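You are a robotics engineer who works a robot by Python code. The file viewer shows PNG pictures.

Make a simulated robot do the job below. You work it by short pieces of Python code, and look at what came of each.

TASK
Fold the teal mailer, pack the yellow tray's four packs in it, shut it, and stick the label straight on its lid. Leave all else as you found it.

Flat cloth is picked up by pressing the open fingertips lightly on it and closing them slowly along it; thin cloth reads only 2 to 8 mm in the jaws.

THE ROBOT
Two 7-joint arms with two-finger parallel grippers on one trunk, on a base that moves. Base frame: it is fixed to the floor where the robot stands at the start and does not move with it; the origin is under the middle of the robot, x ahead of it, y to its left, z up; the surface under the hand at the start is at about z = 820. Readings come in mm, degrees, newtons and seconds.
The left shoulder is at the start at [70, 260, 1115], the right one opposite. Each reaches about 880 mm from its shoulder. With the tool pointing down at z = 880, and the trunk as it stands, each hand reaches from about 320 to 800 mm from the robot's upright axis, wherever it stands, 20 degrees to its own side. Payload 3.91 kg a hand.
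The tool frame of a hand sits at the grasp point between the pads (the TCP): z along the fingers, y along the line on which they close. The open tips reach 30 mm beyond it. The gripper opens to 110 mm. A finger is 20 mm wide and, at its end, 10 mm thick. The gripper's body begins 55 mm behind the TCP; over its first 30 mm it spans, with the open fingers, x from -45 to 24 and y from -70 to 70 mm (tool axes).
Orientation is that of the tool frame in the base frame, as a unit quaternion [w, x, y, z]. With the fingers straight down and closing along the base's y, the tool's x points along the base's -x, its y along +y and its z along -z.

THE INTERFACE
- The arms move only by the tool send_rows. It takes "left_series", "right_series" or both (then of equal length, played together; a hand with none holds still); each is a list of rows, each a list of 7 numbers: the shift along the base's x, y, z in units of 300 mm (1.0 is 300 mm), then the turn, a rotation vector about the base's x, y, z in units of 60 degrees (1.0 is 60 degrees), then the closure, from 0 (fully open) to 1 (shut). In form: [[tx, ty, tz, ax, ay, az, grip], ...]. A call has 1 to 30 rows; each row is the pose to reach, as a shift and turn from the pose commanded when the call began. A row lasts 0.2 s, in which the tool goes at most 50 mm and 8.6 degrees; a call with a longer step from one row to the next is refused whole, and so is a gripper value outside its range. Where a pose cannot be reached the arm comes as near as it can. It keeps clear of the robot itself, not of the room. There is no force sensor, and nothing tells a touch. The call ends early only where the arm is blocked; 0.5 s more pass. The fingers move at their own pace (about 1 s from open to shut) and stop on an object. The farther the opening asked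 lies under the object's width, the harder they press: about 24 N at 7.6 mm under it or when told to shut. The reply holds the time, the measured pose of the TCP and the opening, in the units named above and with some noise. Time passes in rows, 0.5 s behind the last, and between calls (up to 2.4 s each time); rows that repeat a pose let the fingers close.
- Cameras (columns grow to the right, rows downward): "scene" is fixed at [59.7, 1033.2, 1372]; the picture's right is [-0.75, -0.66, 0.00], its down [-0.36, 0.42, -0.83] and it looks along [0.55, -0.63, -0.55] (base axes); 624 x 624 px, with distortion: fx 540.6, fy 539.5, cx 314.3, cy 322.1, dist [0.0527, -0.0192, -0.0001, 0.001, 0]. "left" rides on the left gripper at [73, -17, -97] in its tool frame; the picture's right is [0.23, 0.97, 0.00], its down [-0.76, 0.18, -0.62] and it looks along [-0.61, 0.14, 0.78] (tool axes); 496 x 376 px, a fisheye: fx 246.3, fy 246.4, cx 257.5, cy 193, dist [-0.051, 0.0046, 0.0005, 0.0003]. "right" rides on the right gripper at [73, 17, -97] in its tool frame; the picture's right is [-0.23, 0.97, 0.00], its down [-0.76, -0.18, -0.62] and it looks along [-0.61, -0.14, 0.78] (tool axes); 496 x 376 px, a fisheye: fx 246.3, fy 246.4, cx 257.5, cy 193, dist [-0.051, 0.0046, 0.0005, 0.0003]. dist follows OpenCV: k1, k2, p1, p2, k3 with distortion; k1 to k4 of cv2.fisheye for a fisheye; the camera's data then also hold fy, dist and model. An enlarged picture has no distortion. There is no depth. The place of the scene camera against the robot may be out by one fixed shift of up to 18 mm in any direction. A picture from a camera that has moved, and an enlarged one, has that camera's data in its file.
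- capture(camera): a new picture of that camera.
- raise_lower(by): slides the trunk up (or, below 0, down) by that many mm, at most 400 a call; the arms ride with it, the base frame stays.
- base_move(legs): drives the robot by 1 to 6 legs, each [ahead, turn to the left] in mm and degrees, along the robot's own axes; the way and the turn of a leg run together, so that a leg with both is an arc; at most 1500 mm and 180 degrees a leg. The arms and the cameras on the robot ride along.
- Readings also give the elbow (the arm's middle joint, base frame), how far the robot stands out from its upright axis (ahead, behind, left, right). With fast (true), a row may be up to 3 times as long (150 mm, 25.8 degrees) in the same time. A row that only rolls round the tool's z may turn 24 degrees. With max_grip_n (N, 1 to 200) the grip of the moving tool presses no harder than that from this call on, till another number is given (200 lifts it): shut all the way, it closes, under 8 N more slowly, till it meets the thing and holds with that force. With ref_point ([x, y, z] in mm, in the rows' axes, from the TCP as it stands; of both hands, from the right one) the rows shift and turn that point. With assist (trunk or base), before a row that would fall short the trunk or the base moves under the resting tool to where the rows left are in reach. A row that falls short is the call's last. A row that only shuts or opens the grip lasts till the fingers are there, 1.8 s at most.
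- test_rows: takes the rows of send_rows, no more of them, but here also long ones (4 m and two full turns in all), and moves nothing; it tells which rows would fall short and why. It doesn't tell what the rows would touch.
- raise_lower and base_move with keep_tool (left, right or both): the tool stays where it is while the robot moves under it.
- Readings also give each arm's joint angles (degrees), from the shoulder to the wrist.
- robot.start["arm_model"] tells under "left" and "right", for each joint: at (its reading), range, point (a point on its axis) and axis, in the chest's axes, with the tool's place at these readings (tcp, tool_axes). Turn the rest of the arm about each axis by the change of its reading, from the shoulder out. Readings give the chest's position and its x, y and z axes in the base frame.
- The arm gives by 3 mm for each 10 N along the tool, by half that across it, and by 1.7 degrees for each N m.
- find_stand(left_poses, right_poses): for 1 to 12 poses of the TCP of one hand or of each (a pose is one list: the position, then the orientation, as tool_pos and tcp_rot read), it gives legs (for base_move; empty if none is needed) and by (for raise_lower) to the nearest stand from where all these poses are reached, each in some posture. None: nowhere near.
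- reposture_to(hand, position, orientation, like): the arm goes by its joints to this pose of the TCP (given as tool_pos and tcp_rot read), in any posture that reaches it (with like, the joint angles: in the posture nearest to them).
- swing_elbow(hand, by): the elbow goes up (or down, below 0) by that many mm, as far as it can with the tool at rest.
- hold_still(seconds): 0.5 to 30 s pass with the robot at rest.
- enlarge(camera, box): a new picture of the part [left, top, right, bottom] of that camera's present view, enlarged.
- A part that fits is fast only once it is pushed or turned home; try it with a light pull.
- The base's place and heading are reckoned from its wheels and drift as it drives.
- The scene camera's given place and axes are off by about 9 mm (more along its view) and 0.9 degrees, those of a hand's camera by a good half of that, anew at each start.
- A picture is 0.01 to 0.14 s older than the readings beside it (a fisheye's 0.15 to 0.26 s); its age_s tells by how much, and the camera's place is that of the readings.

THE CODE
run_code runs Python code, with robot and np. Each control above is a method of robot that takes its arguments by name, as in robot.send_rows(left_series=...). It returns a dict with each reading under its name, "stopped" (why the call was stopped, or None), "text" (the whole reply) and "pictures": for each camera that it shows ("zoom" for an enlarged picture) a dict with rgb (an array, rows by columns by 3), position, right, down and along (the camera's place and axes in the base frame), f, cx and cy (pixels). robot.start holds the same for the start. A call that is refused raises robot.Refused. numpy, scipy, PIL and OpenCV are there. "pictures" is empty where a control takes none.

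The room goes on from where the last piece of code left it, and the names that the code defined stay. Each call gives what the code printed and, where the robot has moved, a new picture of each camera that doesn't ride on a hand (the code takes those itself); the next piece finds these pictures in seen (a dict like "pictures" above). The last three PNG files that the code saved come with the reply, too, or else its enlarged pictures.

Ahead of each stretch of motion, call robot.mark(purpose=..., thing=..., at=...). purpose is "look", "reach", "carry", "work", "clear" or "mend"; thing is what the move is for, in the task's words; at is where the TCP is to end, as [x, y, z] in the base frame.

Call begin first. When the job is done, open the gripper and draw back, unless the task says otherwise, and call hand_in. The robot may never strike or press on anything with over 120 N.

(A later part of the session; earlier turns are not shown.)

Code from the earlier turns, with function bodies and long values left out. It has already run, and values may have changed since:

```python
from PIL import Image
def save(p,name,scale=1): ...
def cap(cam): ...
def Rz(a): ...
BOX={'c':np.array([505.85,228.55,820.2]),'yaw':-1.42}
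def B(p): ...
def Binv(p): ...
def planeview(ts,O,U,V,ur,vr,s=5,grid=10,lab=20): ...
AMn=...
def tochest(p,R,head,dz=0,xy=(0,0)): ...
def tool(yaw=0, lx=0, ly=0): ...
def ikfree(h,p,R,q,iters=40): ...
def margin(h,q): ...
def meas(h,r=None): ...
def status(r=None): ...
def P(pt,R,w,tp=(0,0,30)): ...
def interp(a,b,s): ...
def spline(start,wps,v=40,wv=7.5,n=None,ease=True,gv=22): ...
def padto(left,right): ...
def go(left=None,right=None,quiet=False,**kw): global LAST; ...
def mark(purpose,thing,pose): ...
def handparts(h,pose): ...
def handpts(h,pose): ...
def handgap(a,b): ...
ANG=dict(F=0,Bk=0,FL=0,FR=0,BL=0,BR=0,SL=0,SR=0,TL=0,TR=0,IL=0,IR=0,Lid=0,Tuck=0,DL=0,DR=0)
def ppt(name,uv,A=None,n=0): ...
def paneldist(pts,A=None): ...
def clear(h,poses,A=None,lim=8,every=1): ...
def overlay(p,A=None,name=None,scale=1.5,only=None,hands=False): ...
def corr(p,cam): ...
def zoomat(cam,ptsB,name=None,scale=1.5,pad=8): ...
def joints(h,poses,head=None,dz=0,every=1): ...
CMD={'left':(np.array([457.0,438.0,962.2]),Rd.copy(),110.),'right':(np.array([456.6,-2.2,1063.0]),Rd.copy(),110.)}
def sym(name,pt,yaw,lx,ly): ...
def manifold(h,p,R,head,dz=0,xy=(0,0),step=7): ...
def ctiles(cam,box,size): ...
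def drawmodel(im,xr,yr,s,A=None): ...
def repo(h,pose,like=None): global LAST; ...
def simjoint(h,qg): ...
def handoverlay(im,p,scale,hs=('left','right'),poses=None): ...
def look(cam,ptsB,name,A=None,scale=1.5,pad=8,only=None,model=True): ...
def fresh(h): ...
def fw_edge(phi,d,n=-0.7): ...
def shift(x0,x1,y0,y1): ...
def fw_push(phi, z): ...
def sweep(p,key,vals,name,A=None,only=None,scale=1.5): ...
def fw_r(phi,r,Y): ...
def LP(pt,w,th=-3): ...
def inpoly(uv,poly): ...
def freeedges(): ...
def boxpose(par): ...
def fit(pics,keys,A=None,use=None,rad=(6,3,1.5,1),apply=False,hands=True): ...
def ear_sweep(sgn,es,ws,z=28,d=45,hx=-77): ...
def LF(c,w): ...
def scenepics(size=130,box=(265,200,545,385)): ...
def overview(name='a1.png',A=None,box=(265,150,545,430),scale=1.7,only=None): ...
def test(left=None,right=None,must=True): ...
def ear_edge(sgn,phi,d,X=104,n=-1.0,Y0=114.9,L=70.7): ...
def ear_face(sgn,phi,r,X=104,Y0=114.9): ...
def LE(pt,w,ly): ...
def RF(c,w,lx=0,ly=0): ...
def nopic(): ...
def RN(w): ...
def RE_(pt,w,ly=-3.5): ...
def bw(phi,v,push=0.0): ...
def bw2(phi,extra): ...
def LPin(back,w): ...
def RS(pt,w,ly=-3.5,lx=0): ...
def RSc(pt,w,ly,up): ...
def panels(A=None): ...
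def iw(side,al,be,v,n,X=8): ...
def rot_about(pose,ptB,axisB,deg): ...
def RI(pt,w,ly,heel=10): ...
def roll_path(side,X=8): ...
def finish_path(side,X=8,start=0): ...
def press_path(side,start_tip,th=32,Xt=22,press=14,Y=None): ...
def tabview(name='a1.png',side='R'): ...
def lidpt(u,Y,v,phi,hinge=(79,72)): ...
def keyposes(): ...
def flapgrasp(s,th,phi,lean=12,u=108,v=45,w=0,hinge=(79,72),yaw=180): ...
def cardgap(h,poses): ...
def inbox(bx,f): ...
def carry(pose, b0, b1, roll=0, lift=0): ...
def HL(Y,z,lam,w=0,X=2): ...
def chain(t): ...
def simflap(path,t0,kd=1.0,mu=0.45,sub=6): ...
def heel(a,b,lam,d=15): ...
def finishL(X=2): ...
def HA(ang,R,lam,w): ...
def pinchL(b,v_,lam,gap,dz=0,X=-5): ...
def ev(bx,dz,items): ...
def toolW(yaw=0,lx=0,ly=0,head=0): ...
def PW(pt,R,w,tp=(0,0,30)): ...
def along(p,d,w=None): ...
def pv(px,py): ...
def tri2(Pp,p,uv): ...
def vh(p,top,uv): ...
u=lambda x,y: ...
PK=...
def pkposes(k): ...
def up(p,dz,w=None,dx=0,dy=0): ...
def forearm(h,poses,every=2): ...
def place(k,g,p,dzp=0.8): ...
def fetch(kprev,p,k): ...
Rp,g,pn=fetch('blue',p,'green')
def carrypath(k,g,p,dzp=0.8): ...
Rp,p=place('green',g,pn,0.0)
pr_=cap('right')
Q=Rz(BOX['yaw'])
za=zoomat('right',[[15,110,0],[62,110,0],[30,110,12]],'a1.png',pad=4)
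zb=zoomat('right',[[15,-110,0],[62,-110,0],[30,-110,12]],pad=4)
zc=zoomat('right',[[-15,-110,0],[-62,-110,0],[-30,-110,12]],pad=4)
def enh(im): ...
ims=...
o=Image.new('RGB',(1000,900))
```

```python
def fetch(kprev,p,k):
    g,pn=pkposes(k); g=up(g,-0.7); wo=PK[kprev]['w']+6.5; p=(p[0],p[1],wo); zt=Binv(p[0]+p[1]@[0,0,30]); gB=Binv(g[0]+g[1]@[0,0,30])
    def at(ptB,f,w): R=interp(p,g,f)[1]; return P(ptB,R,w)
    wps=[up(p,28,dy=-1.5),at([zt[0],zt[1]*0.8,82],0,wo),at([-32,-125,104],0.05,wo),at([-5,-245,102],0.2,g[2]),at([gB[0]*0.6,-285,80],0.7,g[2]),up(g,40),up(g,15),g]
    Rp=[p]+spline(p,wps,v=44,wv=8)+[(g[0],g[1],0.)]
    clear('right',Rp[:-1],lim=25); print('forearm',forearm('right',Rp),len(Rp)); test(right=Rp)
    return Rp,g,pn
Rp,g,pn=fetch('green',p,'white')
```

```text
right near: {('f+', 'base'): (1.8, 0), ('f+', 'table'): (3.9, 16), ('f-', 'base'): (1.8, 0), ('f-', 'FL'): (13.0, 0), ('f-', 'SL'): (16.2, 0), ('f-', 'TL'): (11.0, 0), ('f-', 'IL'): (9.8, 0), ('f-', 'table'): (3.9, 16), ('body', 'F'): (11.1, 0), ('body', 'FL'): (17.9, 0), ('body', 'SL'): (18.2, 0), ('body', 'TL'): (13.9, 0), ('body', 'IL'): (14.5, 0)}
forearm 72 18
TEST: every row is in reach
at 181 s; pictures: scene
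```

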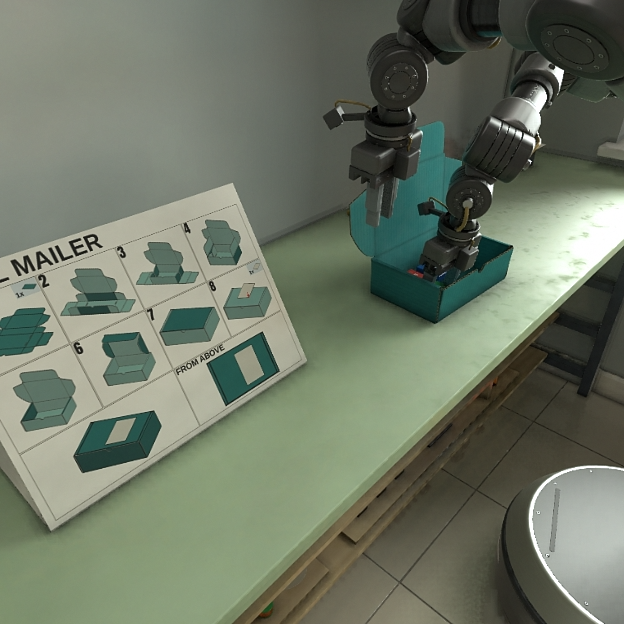

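```python
p0=(p[0],p[1],76.7); Rr=p[1]
def TP(X,Y,z,w=0): return P([X,Y,z],Rr,w,(-8,0,30))
Rp=[p0]+spline(p0,[up(p0,28,dy=-1.5),P([-24,30,84],Rr,62),P([-16,-60,102],Rr,10),TP(-16,-106,90),TP(-16,-108.5,78)],v=42)
Rp+=[TP(-16,-108.5,z) for z in (71,65,60,60)]
clear('right',Rp[:-4],lim=12); test(right=Rp)
mark('work','right side wall of the mailer: press its tabs home',Rp[-1])
go(right=Rp)
tabview('a1.png')
z=zoomat('scene',[[-60,-110,0],[60,-110,100]],'a2.png')
```

```text
right near: {('f+', 'base'): (1.8, 0), ('f+', 'table'): (4.8, 0), ('f-', 'base'): (1.8, 0), ('f-', 'TL'): (11.0, 0), ('f-', 'IL'): (9.8, 0), ('f-', 'table'): (4.8, 0), ('body', 'F'): (11.1, 0), ('f+', 'SR'): (5.0, 7), ('f+', 'TR'): (3.5, 7), ('f+', 'IR'): (5.0, 7), ('f-', 'SR'): (9.4, 7), ('f-', 'TR'): (4.5, 7), ('f-', 'IR'): (5.2, 7)}
TEST: every row is in reach
left tipB [ -6.2 208.1 205.9] meas-cmd [-1.7 -1.5  1. ] [0.1 0.2 0.1] w 23.4 q [ 131   24 -126   88  -62   37  -42]
right tipB [  -7.6 -107.1   62.6] meas-cmd [0.5 1.4 1.2] [ 0.1 -0.1 -0.1] w 9.0 q [ 117    6 -113  115  -67    8   37]
t 184.0 stopped None chest [0.5, -0.7, 1113.9]
at 184 s; pictures: scene, a1.png, a2.png
```

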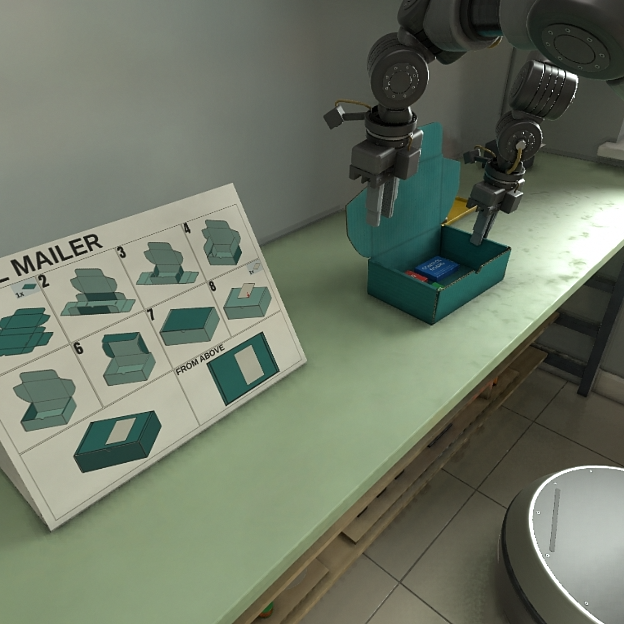

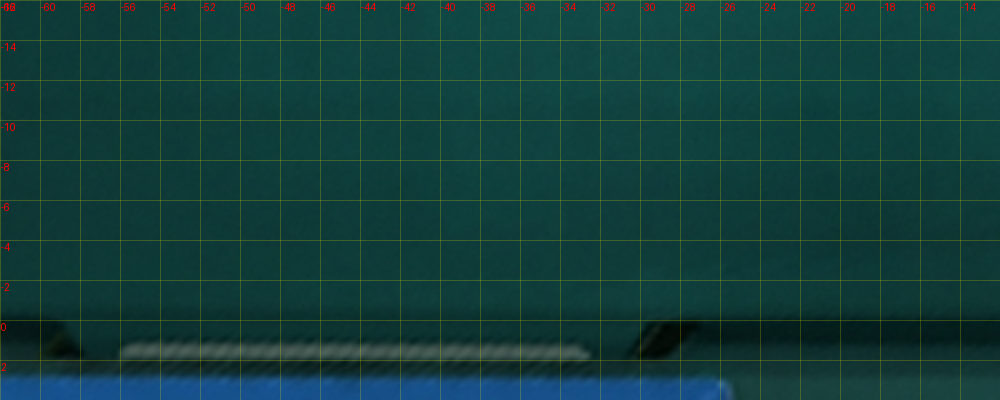

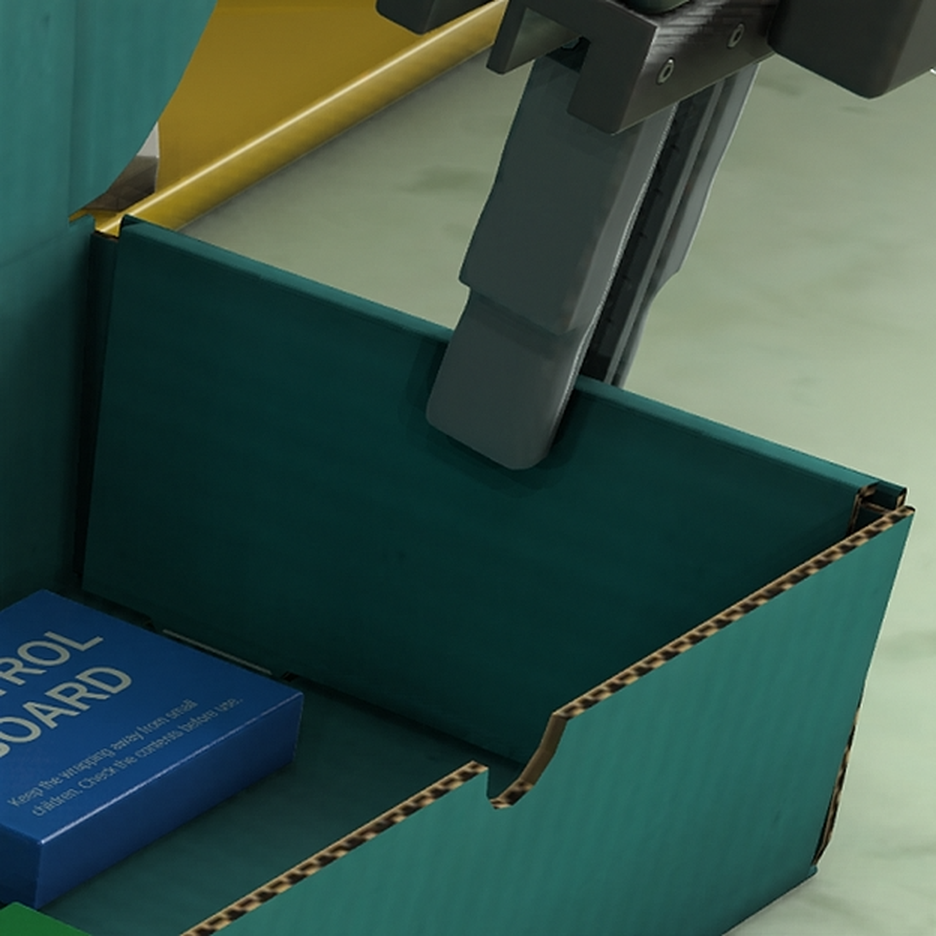

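```python
pics=scenepics(size=110,box=(330,110,530,330))+[cap('left'),cap('right')]
par=fit(pics,['x','y','yaw','F','Bk','Lid'],A={'y':6.5},rad=(6,3,1.5,1),apply=True); status()
tabview('a1.png')
m=meas('right'); c=CMD['right']
def TP(X,Y,z,w=15): return P([X,Y,z],c[1],w,(-8,-w/2,30))   # pad edge of the inner fingertip
cur=Binv(c[0]+c[1]@[-8,-7.5,30]); print(cur)
Rp=[TP(cur[0],cur[1],cur[2]),TP(cur[0],cur[1],73),TP(cur[0],cur[1]-2,81),TP(cur[0],-114.8,81),TP(cur[0],-115,76)]+[TP(cur[0],-115,z) for z in (70,64,60,60)]
test(right=Rp)
mark('mend','right side wall of the mailer: press its tabs home',Rp[-1])
go(right=Rp,max_grip_n=200)
tabview('a2.png')
z=zoomat('scene',[[-60,-110,0],[60,-110,100]],'a3.png')
```

```text
fit {'x': 0.82, 'y': 7.36, 'yaw': -0.34, 'F': 86.66, 'Bk': 84.92, 'Lid': -0.92} n 525 med 0.23 {'BL': (4, 1.2), 'BR': (4, 0.9), 'DL': (100, 0.4), 'DR': (61, 0.2), 'F': (123, 0.2), 'FL': (5, 0.1), 'FR': (1, 4.5), 'IL': (19, 0.8), 'IR': (55, 0.2), 'SL': (91, 0.1), 'SR': (17, 0.4), 'Tuck': (27, 0.3), 'base': (18, 0.3)}
left tipB [ -8.2 200.7 205.9] meas-cmd [-1.7 -1.5  1. ] [0.1 0.2 0.1] w 23.4 q [ 131   24 -126   88  -62   37  -42]
right tipB [  -7.7 -114.5   62.6] meas-cmd [0.5 1.4 1.2] [ 0.1 -0.1 -0.1] w 9.0 q [ 117    6 -113  115  -67    8   37]
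t 184.0 stopped None chest [0.5, -0.7, 1113.9]
[ -16.19 -108.45   60.  ]
TEST: every row is in reach
left tipB [ -9.7 200.6 206.5] meas-cmd [-3.3 -1.5  1.5] [-0.   0.   0.2] w 23.4 q [ 131   24 -126   88  -62   37  -42]
right tipB [  -8.3 -120.5   75.3] meas-cmd [-0.3  1.6 13.9] [ 0.8 -0.5  0. ] w 14.8 q [ 118    8 -112  116  -68    8   38]
t 186.2 stopped None chest [-1.7, -0.8, 1114.0]
at 186 s; pictures: scene, a1.png, a2.png, a3.png
```

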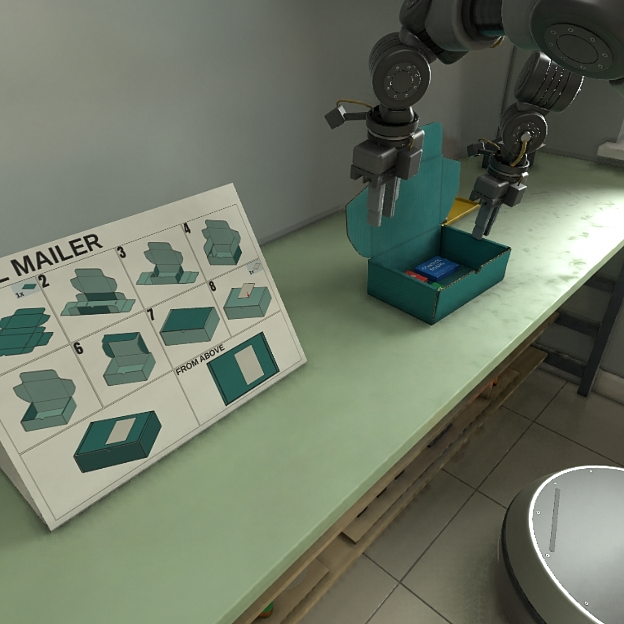

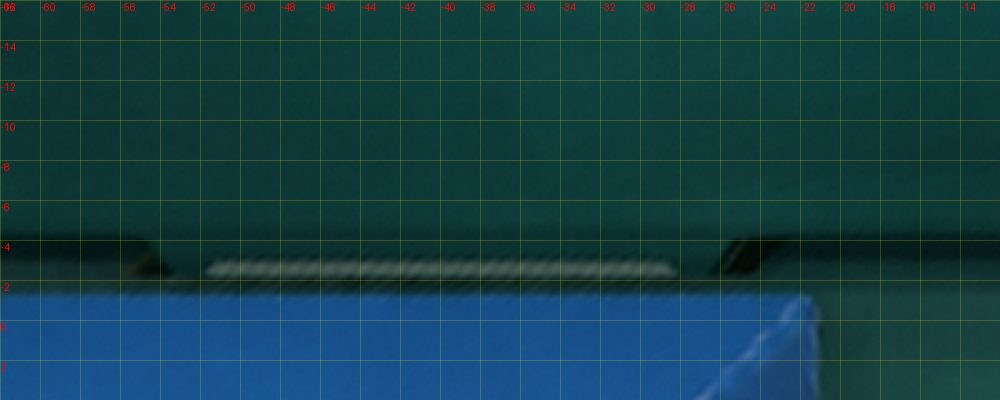

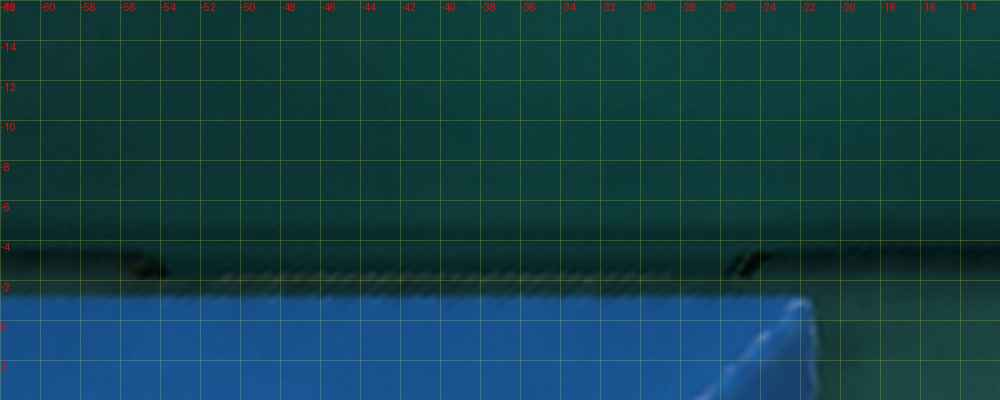

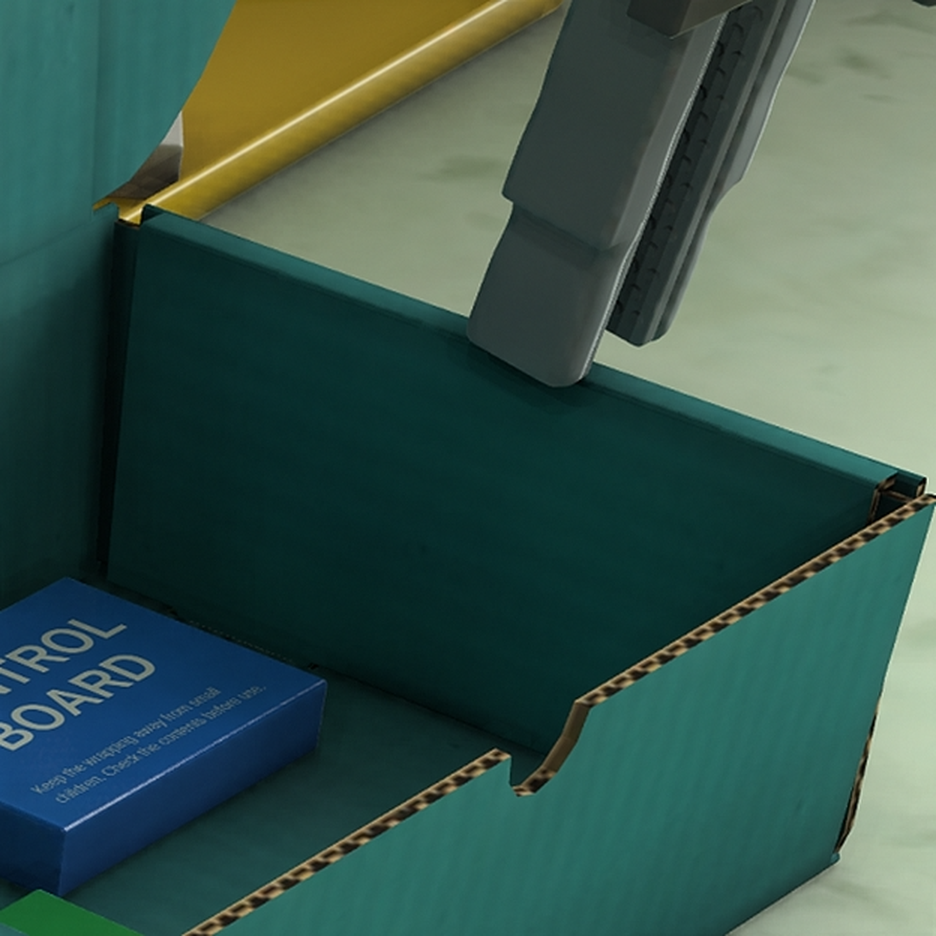

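```python
g,pn=pkposes('white'); g=up(g,-0.7); c=CMD['right']; gB=Binv(g[0]+g[1]@[0,0,30])
top=up(c,24)
def at(ptB,f,w): return P(ptB,interp(c,g,f)[1],w)
Rp=[up(c,-4),up(c,-4),up(c,6),top]+spline(top,[at([-12,-175,97],0.05,25),at([15,-262,95],0.25,45),at([gB[0]*0.62,-285,78],0.7,g[2]),up(g,40),up(g,15),g],v=42,wv=8,ease=False)+[(g[0],g[1],0.)]
clear('right',Rp[4:-1],lim=22); test(right=Rp)
go(right=Rp[:4])
mark('reach',PK['white']['name'],g)
go(right=Rp[4:],max_grip_n=15)
tabview('a2.png'); save(cap('right'),'a1.png',2)
```

```text
right near: {('f+', 'table'): (3.9, 9), ('f-', 'table'): (3.9, 9)}
TEST: every row is in reach
left tipB [ -9.3 201.7 205.6] meas-cmd [-2.8 -0.4  0.7] [-0.   0.1  0.1] w 23.4 q [ 131   24 -126   88  -62   37  -42]
right tipB [  -7.4 -122.6   86.9] meas-cmd [ 0.9 -0.1  1.5] [ 0.   0.  -0.1] w 14.8 q [ 119    8 -111  116  -69   11   37]
t 187.7 stopped None chest [0.3, -0.0, 1113.4]
left tipB [ -9.6 201.6 205.4] meas-cmd [-3.2 -0.5  0.5] [-0.   0.1  0.1] w 23.4 q [ 131   24 -126   88  -62   37  -42]
right tipB [ 203.7 -251.     3.8] meas-cmd [-0.3 -0.1 -1. ] [0.  0.  0.1] w 39.2 q [ 108   28 -127   84  -60   16  -47]
t 191.6 stopped None chest [0.1, -0.7, 1114.7]
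at 192 s; pictures: scene, a2.png, a1.png
```

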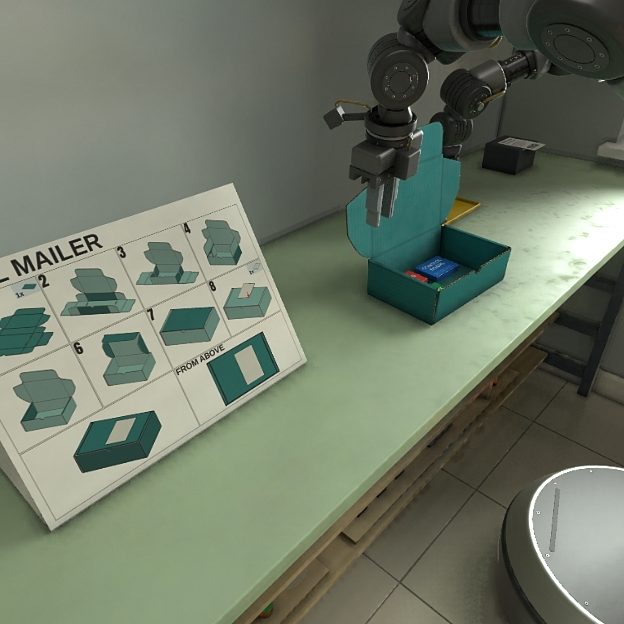

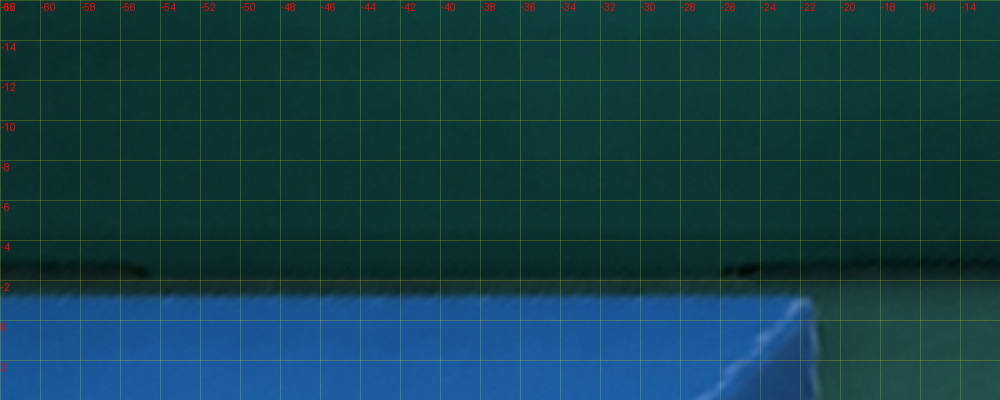

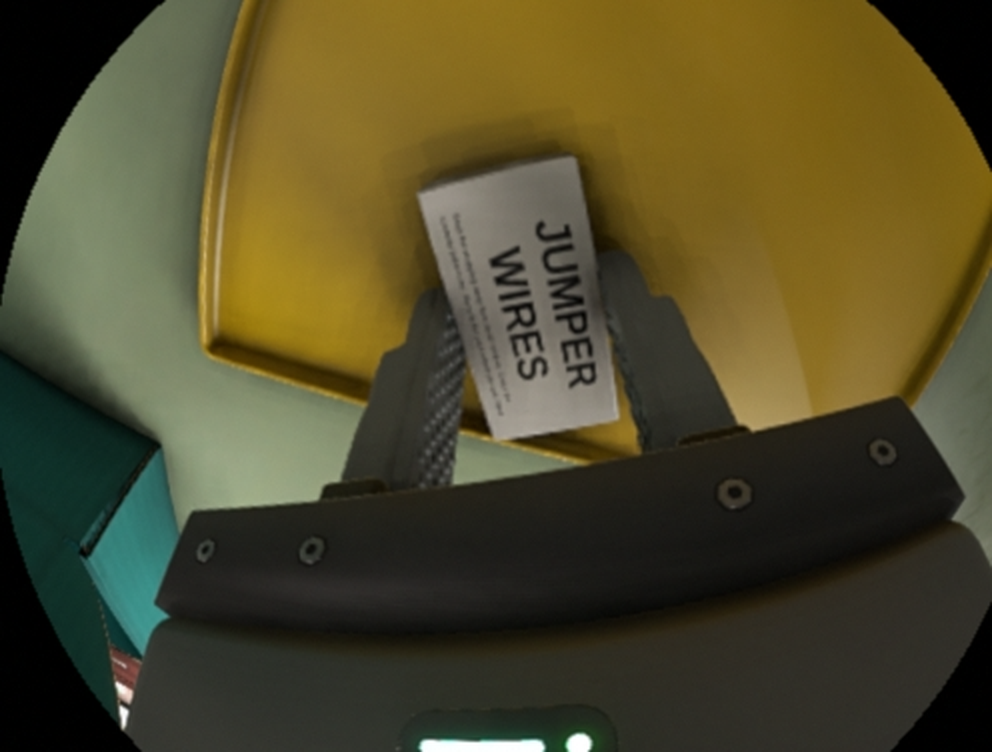

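```python
RLp=tool(180,-10,0)
def TL_(X,Y,z,w=15): return P([X,Y,z],RLp,w,(-8,w/2,30))
Lp=spline(CMD['left'],[TL_(-18,130,125),TL_(-18,114.8,92),TL_(-18,114.5,78)],v=36)+[TL_(-18,114.5,z) for z in (71,64,59,56,56)]
PK['white']['to']=(-31,-45); _,pn=pkposes('white')
Rp,p=carrypath('white',g,pn,-1.0)
clear('left',Lp[:-5],lim=15); clear('right',[(a,b,40) for a,b,c in Rp],lim=15)
n=len(Lp); k=8; print(n,len(Rp),Binv(Rp[k-1][0]).round())
Ra=spline((g[0],g[1],0.),Rp[:k],n=n)
test(left=Lp,right=Ra); print(handgap(Lp[-1],Ra[-1]))
mark('work','left side wall of the mailer: press its tabs home',Lp[-1])
go(left=Lp,right=Ra)
pl_=cap('left'); save(pl_,'a1.png',2)
z=zoomat('scene',[[-80,110,0],[60,110,100]],'a3.png')
```

```text
left near: {('f+', 'FL'): (12.3, 5), ('f+', 'SL'): (5.7, 5), ('f+', 'TL'): (3.4, 5), ('f+', 'IL'): (4.9, 5), ('f-', 'SL'): (10.4, 5), ('f-', 'TL'): (11.2, 5)}
right near: {('f-', 'F'): (9.4, 15), ('f+', 'base'): (0.8, 15), ('f+', 'table'): (3.8, 15), ('f-', 'base'): (0.8, 15), ('f-', 'table'): (3.8, 15)}
11 16 [  -5. -249.  136.]
TEST: every row is in reach
230.874991806344
left tipB [-11.6 120.1  74.2] meas-cmd [-1.7 -1.8 16.8] [-0.2 -0.6  0.4] w 14.8 q [ 119   18 -123  104  -56   12  -27]
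right tipB [  -6.4 -245.9  108.4] meas-cmd [-1.9  0.1  2.4] [ 0.1 -0.2 -0.1] w 38.7 q [ 126   32 -116  130  -62   15  -45]
t 194.4 stopped None chest [-2.3, -2.0, 1114.6]
at 194 s; pictures: scene, a1.png, a3.png
```

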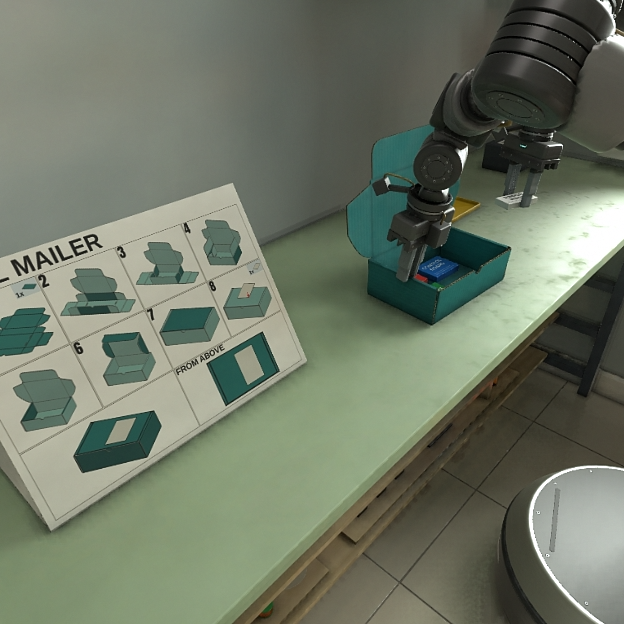

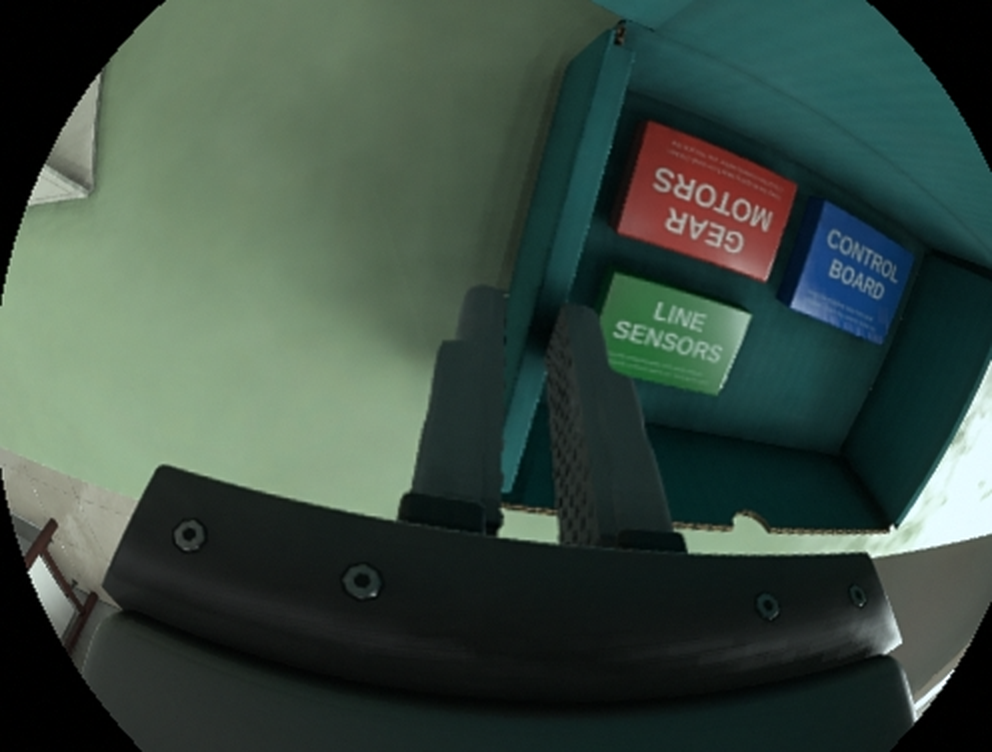

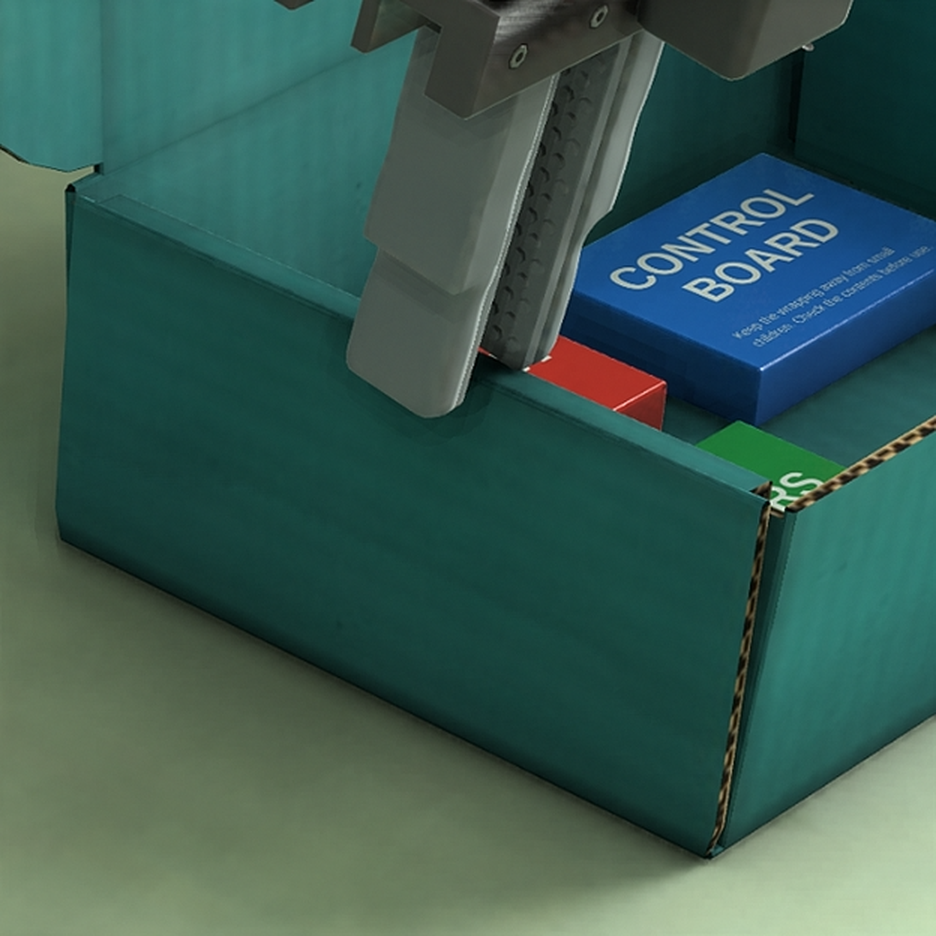

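```python
HG=(81.3,72.2)
for dz in (0,100):
  for phi in (96,90,84):
    for ln in (0,8,16):
        ps=flapgrasp(1,0,phi,ln,hinge=HG); m=[x for x in manifold('left',ps[0],ps[1],17.3,dz) if -90<x[1][1]<90 and x[1][6]<0]
        o=max(m,key=lambda x:x[0]) if m else (-99,np.zeros(7)); print(dz,phi,ln,int(o[0]),o[1].round().astype(int))
nopic()
```

```text
0 96 0 -4 [  98   -6 -152    6   71  120  -30]
0 96 8 -2 [  98   -3 -147    6   67  118  -35]
0 96 16 0 [  99    0 -146   11   63  111  -40]
0 90 0 9 [ 120   -4 -137   49  -73   54 -153]
0 90 8 10 [ 119   -1 -137   48  -69   60 -154]
0 90 16 10 [ 117    1 -137   46  -66   66 -154]
0 84 0 18 [ 123    6 -128   68  -65   40 -140]
0 84 8 20 [ 122    9 -127   67  -62   44 -142]
0 84 16 21 [ 120   12 -126   65  -59   49 -143]
100 96 0 -3 [ 107  -12 -150   36  -67   63 -154]
100 96 8 -2 [ 107   -8 -149   38  -59   67 -149]
100 96 16 -1 [ 106   -5 -148   36  -55   73 -149]
100 90 0 16 [ 111    1 -130   57  -66   39 -145]
100 90 8 18 [ 110    4 -129   55  -64   44 -147]
100 90 16 19 [ 108    6 -128   53  -62   50 -150]
100 84 0 21 [ 113    9 -124   72  -63   26 -137]
100 84 8 24 [ 111   13 -122   71  -60   31 -140]
100 84 16 25 [ 109   16 -121   69  -57   37 -143]
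at 194 s; pictures: none.png
```

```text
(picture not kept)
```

```python
def track(h,poses,q0,head=17.3,dz=0,xy=(0,0),every=1,show=False):
    # follow the poses continuously, sliding the elbow toward the best joint margin
    q=np.array(q0,float); worst=(999,None,None)
    for i,ps in enumerate(poses):
        pc,Rc=tochest(ps[0],ps[1],head,dz,xy); q,n,J,pts=ikfree(h,pc,Rc,q,30)
        for it in range(3):
            N=np.linalg.svd(J)[2][-1]; r=AMn[h]['rng']
            c=lambda x:np.sum(np.exp(-(x-r[:,0])/10)+np.exp(-(r[:,1]-x)/10))
            cand=[ikfree(h,pc,Rc,q+N*s,6) for s in (-3,3)]; b=min(cand,key=lambda o:c(o[0]))
            if c(b[0])<c(q) and b[1]<1: q,n,J,pts=b
        m=margin(h,q) if n<1 else -99
        if m<worst[0]: worst=(int(m),i,q.round().astype(int).tolist())
        if show: print(i,int(m),q.round().astype(int))
    return worst,q
def flapseq(s,b0,b1,phi1=42,ln=8,phi0=88):
    out=[inbox(b0,lambda:along(flapgrasp(s,0,phi0,ln,hinge=(HG[0]+15,HG[1])),d)) for d in (42,20,0)]
    out+=[inbox(b0,lambda:flapgrasp(s,th,phi0,ln,hinge=HG)) for th in np.linspace(0,96,9)]
    for f in np.linspace(0,1,9)[1:]:
        bx=dict(c=b0['c']+(b1['c']-b0['c'])*f,yaw=b0['yaw']+(b1['yaw']-b0['yaw'])*f); out.append(inbox(bx,lambda:flapgrasp(s,96,phi0+(phi1-phi0)*f,ln,hinge=HG)))
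    out.append(along(out[-1],35)); return out
b0=dict(c=BOX['c'].copy(),yaw=BOX['yaw']); Q0={'left':[111,1,-130,57,-66,39,-145],'right':[112,10,-120,90,-65,10,-80]}
for x,y,yaw in ((555,165,12),(580,160,15),(590,170,17),(570,150,20)):
    for dz in (0,80,160):
        b1=dict(c=np.array([x,y,820.2]),yaw=yaw); print(x,y,yaw,dz,[track(h,flapseq(s,b0,b1),Q0[h],dz=dz)[0] for h,s in (('left',1),('right',-1))])
nopic()
```

```text
555 165 12 0 [(1, 0, [122, -4, -145, 45, -63, 69, -151]), (4, 20, [132, -19, -132, 138, -75, -32, 76])]
555 165 12 80 [(4, 20, [116, -16, -142, 133, -79, -52, 71]), (-2, 20, [117, -26, -141, 133, -82, -39, 87])]
555 165 12 160 [(-9, 20, [98, -14, -143, 124, -93, -60, 75]), (-4, 20, [101, -28, -149, 124, -89, -45, 91])]
580 160 15 0 [(1, 0, [122, -4, -145, 45, -63, 69, -151]), (8, 20, [130, -11, -135, 135, -71, -38, 63])]
580 160 15 80 [(6, 20, [115, -15, -138, 127, -78, -47, 64]), (3, 20, [115, -16, -141, 131, -81, -46, 74])]
580 160 15 160 [(-2, 20, [99, -14, -140, 118, -87, -56, 66]), (-3, 20, [100, -18, -147, 122, -87, -53, 78])]
590 170 17 0 [(1, 0, [122, -4, -145, 45, -63, 69, -151]), (11, 20, [128, -6, -134, 132, -70, -40, 55])]
590 170 17 80 [(6, 20, [115, -14, -137, 125, -77, -46, 62]), (6, 20, [115, -12, -140, 128, -77, -48, 64])]
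590 170 17 160 [(-1, 20, [99, -13, -139, 116, -85, -55, 63]), (-4, 20, [98, -9, -139, 119, -88, -57, 65])]
570 150 20 0 [(1, 0, [122, -4, -145, 45, -63, 69, -151]), (5, 20, [129, -5, -135, 139, -72, -45, 58])]
570 150 20 80 [(0, 20, [116, -23, -137, 128, -81, -39, 77]), (3, 20, [115, -13, -143, 134, -81, -54, 72])]
570 150 20 160 [(-3, 20, [101, -25, -144, 119, -87, -46, 80]), (-8, 20, [98, -12, -146, 125, -93, -61, 78])]
at 194 s; pictures: none.png
```

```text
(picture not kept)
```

```python
def fg(s,th,phi,w=0,ln=0): return flapgrasp(s,th,phi,ln,u=104,v=45,w=w,hinge=HG)
def fpre(s,upmm,w=26,phi_t=None):
    phi_t=180-ANG['Bk']-ANG['Lid'] if phi_t is None else phi_t
    a=fg(s,0,phi_t); b=fg(s,0,83); tip=a[0]+a[1]@[0,0,18]
    ps=(tip-b[1]@[0,0,18],b[1],w); return (ps[0]-a[1][:,2]*upmm,ps[1],w)
def flapseq(s,b0,b1,phi1=42):
    out=[inbox(b0,lambda:fpre(s,d)) for d in (42,20,0)]
    out+=[inbox(b0,lambda:fg(s,th,83)) for th in np.linspace(0,96,9)]
    for f in np.linspace(0,1,9)[1:]:
        bx=dict(c=b0['c']+(b1['c']-b0['c'])*f,yaw=b0['yaw']+(b1['yaw']-b0['yaw'])*f); out.append(inbox(bx,lambda:fg(s,96,83+(phi1-83)*f)))
    out.append(along(out[-1],35)); return out
for x,y,yaw in ((545,170,8),(555,165,12),(575,165,13)):
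    b1=dict(c=np.array([x,y,820.2]),yaw=yaw); print(x,y,yaw,[track(h,flapseq(s,b0,b1),Q0[h])[0] for h,s in (('left',1),('right',-1))])
for h,s in (('left',1),('right',-1)):
    clear(h,[fpre(s,d) for d in (42,20,0)],lim=15)
    ths=list(np.linspace(0,96,9)); ps_l=[fg(s,t,83,3) for t in ths]+[fg(s,96,ph,3) for ph in (70,55,42)]
    As=[{'DL':t,'DR':t,'Lid':180-ANG['Bk']-83} for t in ths]+[{'DL':96,'DR':96,'Lid':180-ANG['Bk']-ph} for ph in (70,55,42)]
    clear(h,ps_l,As,lim=18)
print([round(handgap(fg(1,t,83),fg(-1,t,83))) for t in (0,20,50,96)])
nopic()
```

```text
545 170 8 [(9, 20, [127, 9, -125, 135, -62, -37, 29]), (10, 20, [135, -13, -127, 134, -69, -21, 65])]
555 165 12 [(10, 20, [129, 3, -127, 133, -64, -34, 37]), (9, 20, [132, -7, -128, 134, -68, -26, 57])]
575 165 13 [(11, 0, [125, -2, -136, 54, -64, 51, -146]), (12, 20, [131, -3, -129, 131, -66, -28, 50])]
left near: {('f+', 'DL'): (8.6, 1), ('f-', 'DL'): (8.6, 2), ('cam', 'Tuck'): (7.7, 2)}
left near: {('f+', 'DL'): (-0.0, 11), ('f-', 'DL'): (-0.0, 9), ('cam', 'Tuck'): (5.7, 0), ('body', 'Tuck'): (13.3, 8)}
right near: {('f+', 'DR'): (8.8, 2), ('f-', 'DR'): (8.5, 2), ('cam', 'Tuck'): (7.7, 2)}
right near: {('f+', 'DR'): (-0.0, 9), ('f-', 'DR'): (-0.0, 11), ('cam', 'Tuck'): (5.7, 0), ('body', 'Tuck'): (13.3, 8)}
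[86, 98, 142, 84]
at 194 s; pictures: none.png
```

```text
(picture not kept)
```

```python
def fg(s,th,phi,w=0,ln=5): return flapgrasp(s,th,phi,ln,u=106,v=45,w=w,hinge=HG)
clear('left',[fpre(1,0),fg(1,0,83,3)],[{}, {'Lid':180-ANG['Bk']-83}],lim=25)
c=CMD['left']; t1=up(c,26)
Lp=[up(c,10),t1]+spline(t1,[P([-8,150,150],tool(170,-9,2),20),P([20,170,215],tool(135,-8,4),24),P([62,162,236],tool(100,-7,5),26),fpre(1,42)],v=34,wv=8,ease=False)
Rb=spline(CMD['right'],Rp[8:],n=len(Lp)-2); Rb=[CMD['right']]*2+Rb
clear('left',Lp[2:],lim=18); clear('right',[(a,b,40) for a,b,c_ in Rb],lim=12)
a,b=padto(Lp,Rb); print(len(a),min(handgap(x,y) for x,y in zip(a,b)))
test(left=Lp,right=Rb)
mark('carry',PK['white']['name'],p)
go(left=Lp,right=Rb)
pl_=cap('left'); save(pl_,'a1.png',2); save(cap('right'),'a2.png',2)
z=zoomat('left',[[62,110,0],[-62,110,0],[0,110,20]],'a3.png',pad=3)
```

```text
left near: {('f+', 'DL'): (0.2, 1), ('f-', 'DL'): (-0.3, 1), ('cam', 'Tuck'): (14.9, 1)}
left near: {}
right near: {('f-', 'F'): (9.4, 14), ('f+', 'base'): (0.8, 14), ('f+', 'table'): (3.8, 14), ('f-', 'base'): (0.8, 14), ('f-', 'table'): (3.8, 14)}
15 103.13833057176578
TEST: every row is in reach
left tipB [ 99.9 154.6 219.2] meas-cmd [ 0.3 -1.1 -0. ] [ 0.1 -0.2  0. ] w 25.4 q [ 125    1 -138   56  -58   55 -143]
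right tipB [-30.4 -43.3   6.1] meas-cmd [0.6 1.4 1.4] [-0.1 -0.1 -0.2] w 38.7 q [ 110    1 -118  102  -55   11  -57]
t 198.7 stopped None chest [0.5, 0.1, 1114.4]
at 199 s; pictures: scene, a1.png, a2.png, a3.png
```

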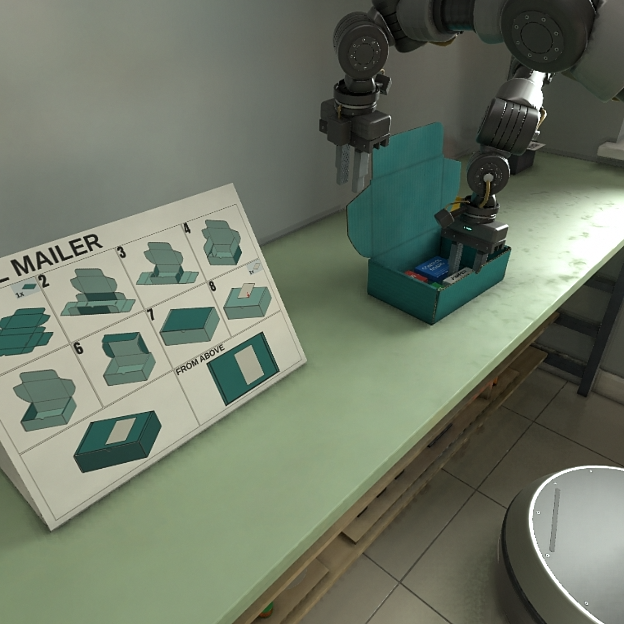

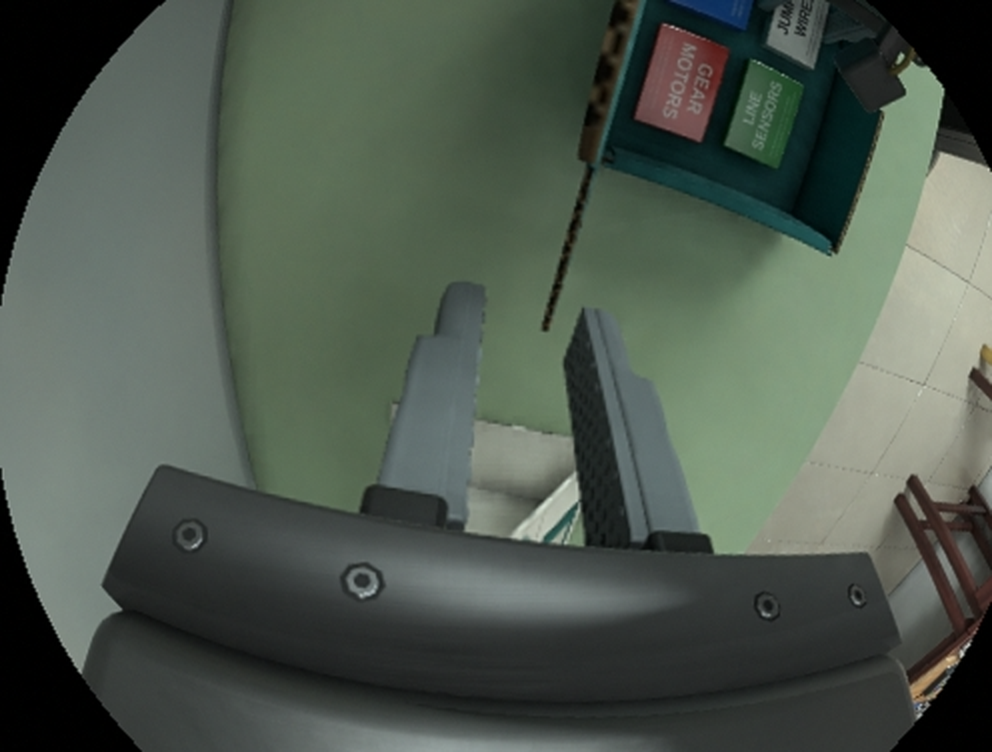

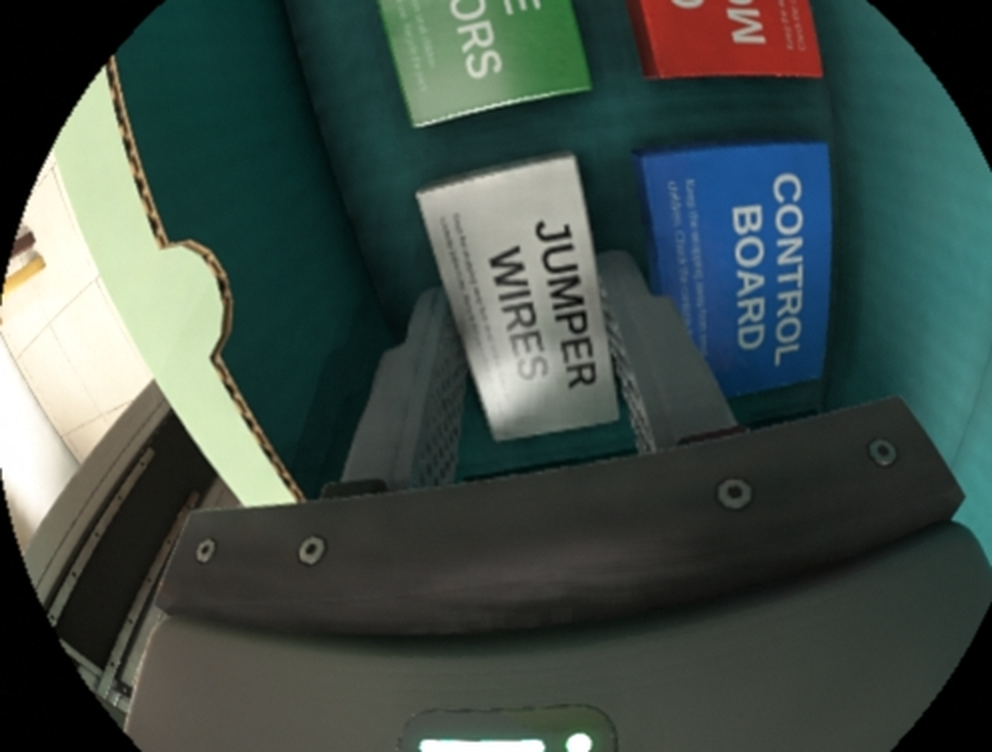

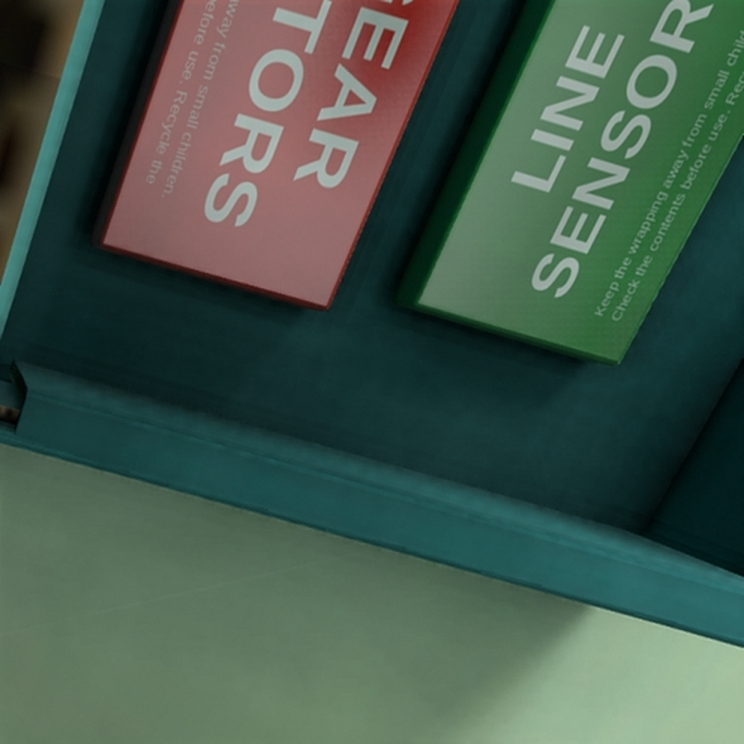

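```python
c=CMD['right']; r0=up(c,-1.5); r1=(r0[0],r0[1],45.5)
Rp=[r0,r1]+spline(r1,[up(r1,30),up(r1,88,dx=3,dy=-12),P([0,-125,170],tool(-90,-5,-5),30),P([55,-158,232],tool(-90,-7,-5),26),fpre(-1,42)],v=38,wv=8)
clear('right',Rp[3:],lim=18); print(len(Rp),min(handgap(CMD['left'],y) for y in Rp))
test(right=Rp)
mark('reach','right dust flap of the lid',Rp[-1])
go(right=Rp,max_grip_n=200)
pl_=cap('left'); pr_=cap('right'); save(pl_,'a1.png',2); save(pr_,'a2.png',2)
pics=scenepics(size=110,box=(330,110,530,330))+[pl_,pr_]
par=fit(pics,['x','y','yaw','F','Bk','Lid','Tuck','DL','DR'],rad=(4,2,1.5,1),apply=True)
z=look('scene',[[-90,-130,0],[100,180,0],[100,-170,290],[-90,130,0]],'a3.png')
```

```text
right near: {('f-', 'F'): (13.7, 0)}
12 117.70574198397995
TEST: every row is in reach
left tipB [100.  154.9 219. ] meas-cmd [ 0.4 -0.8 -0.3] [ 0.  -0.3  0. ] w 25.4 q [ 125    1 -138   56  -58   55 -143]
right tipB [ 100.8 -155.1  220.7] meas-cmd [1.4 0.6 1.5] [ 0.   0.1 -0.2] w 26.5 q [ 133   18 -119   96  -67   32  -81]
t 202.0 stopped None chest [-0.8, -0.4, 1113.9]
fit {'x': -0.36, 'y': -0.13, 'yaw': -0.12, 'F': 86.61, 'Bk': 85.02, 'Lid': -0.39, 'Tuck': -1.48, 'DL': -0.73, 'DR': 1.28} n 489 med 0.18 {'BR': (3, 0.0), 'DL': (63, 0.1), 'DR': (50, 0.1), 'F': (170, 0.3), 'IL': (4, 0.7), 'IR': (30, 0.2), 'SL': (72, 0.1), 'SR': (16, 0.4), 'Tuck': (60, 0.0), 'base': (21, 0.3)}
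at 202 s; pictures: scene, a1.png, a2.png, a3.png
```

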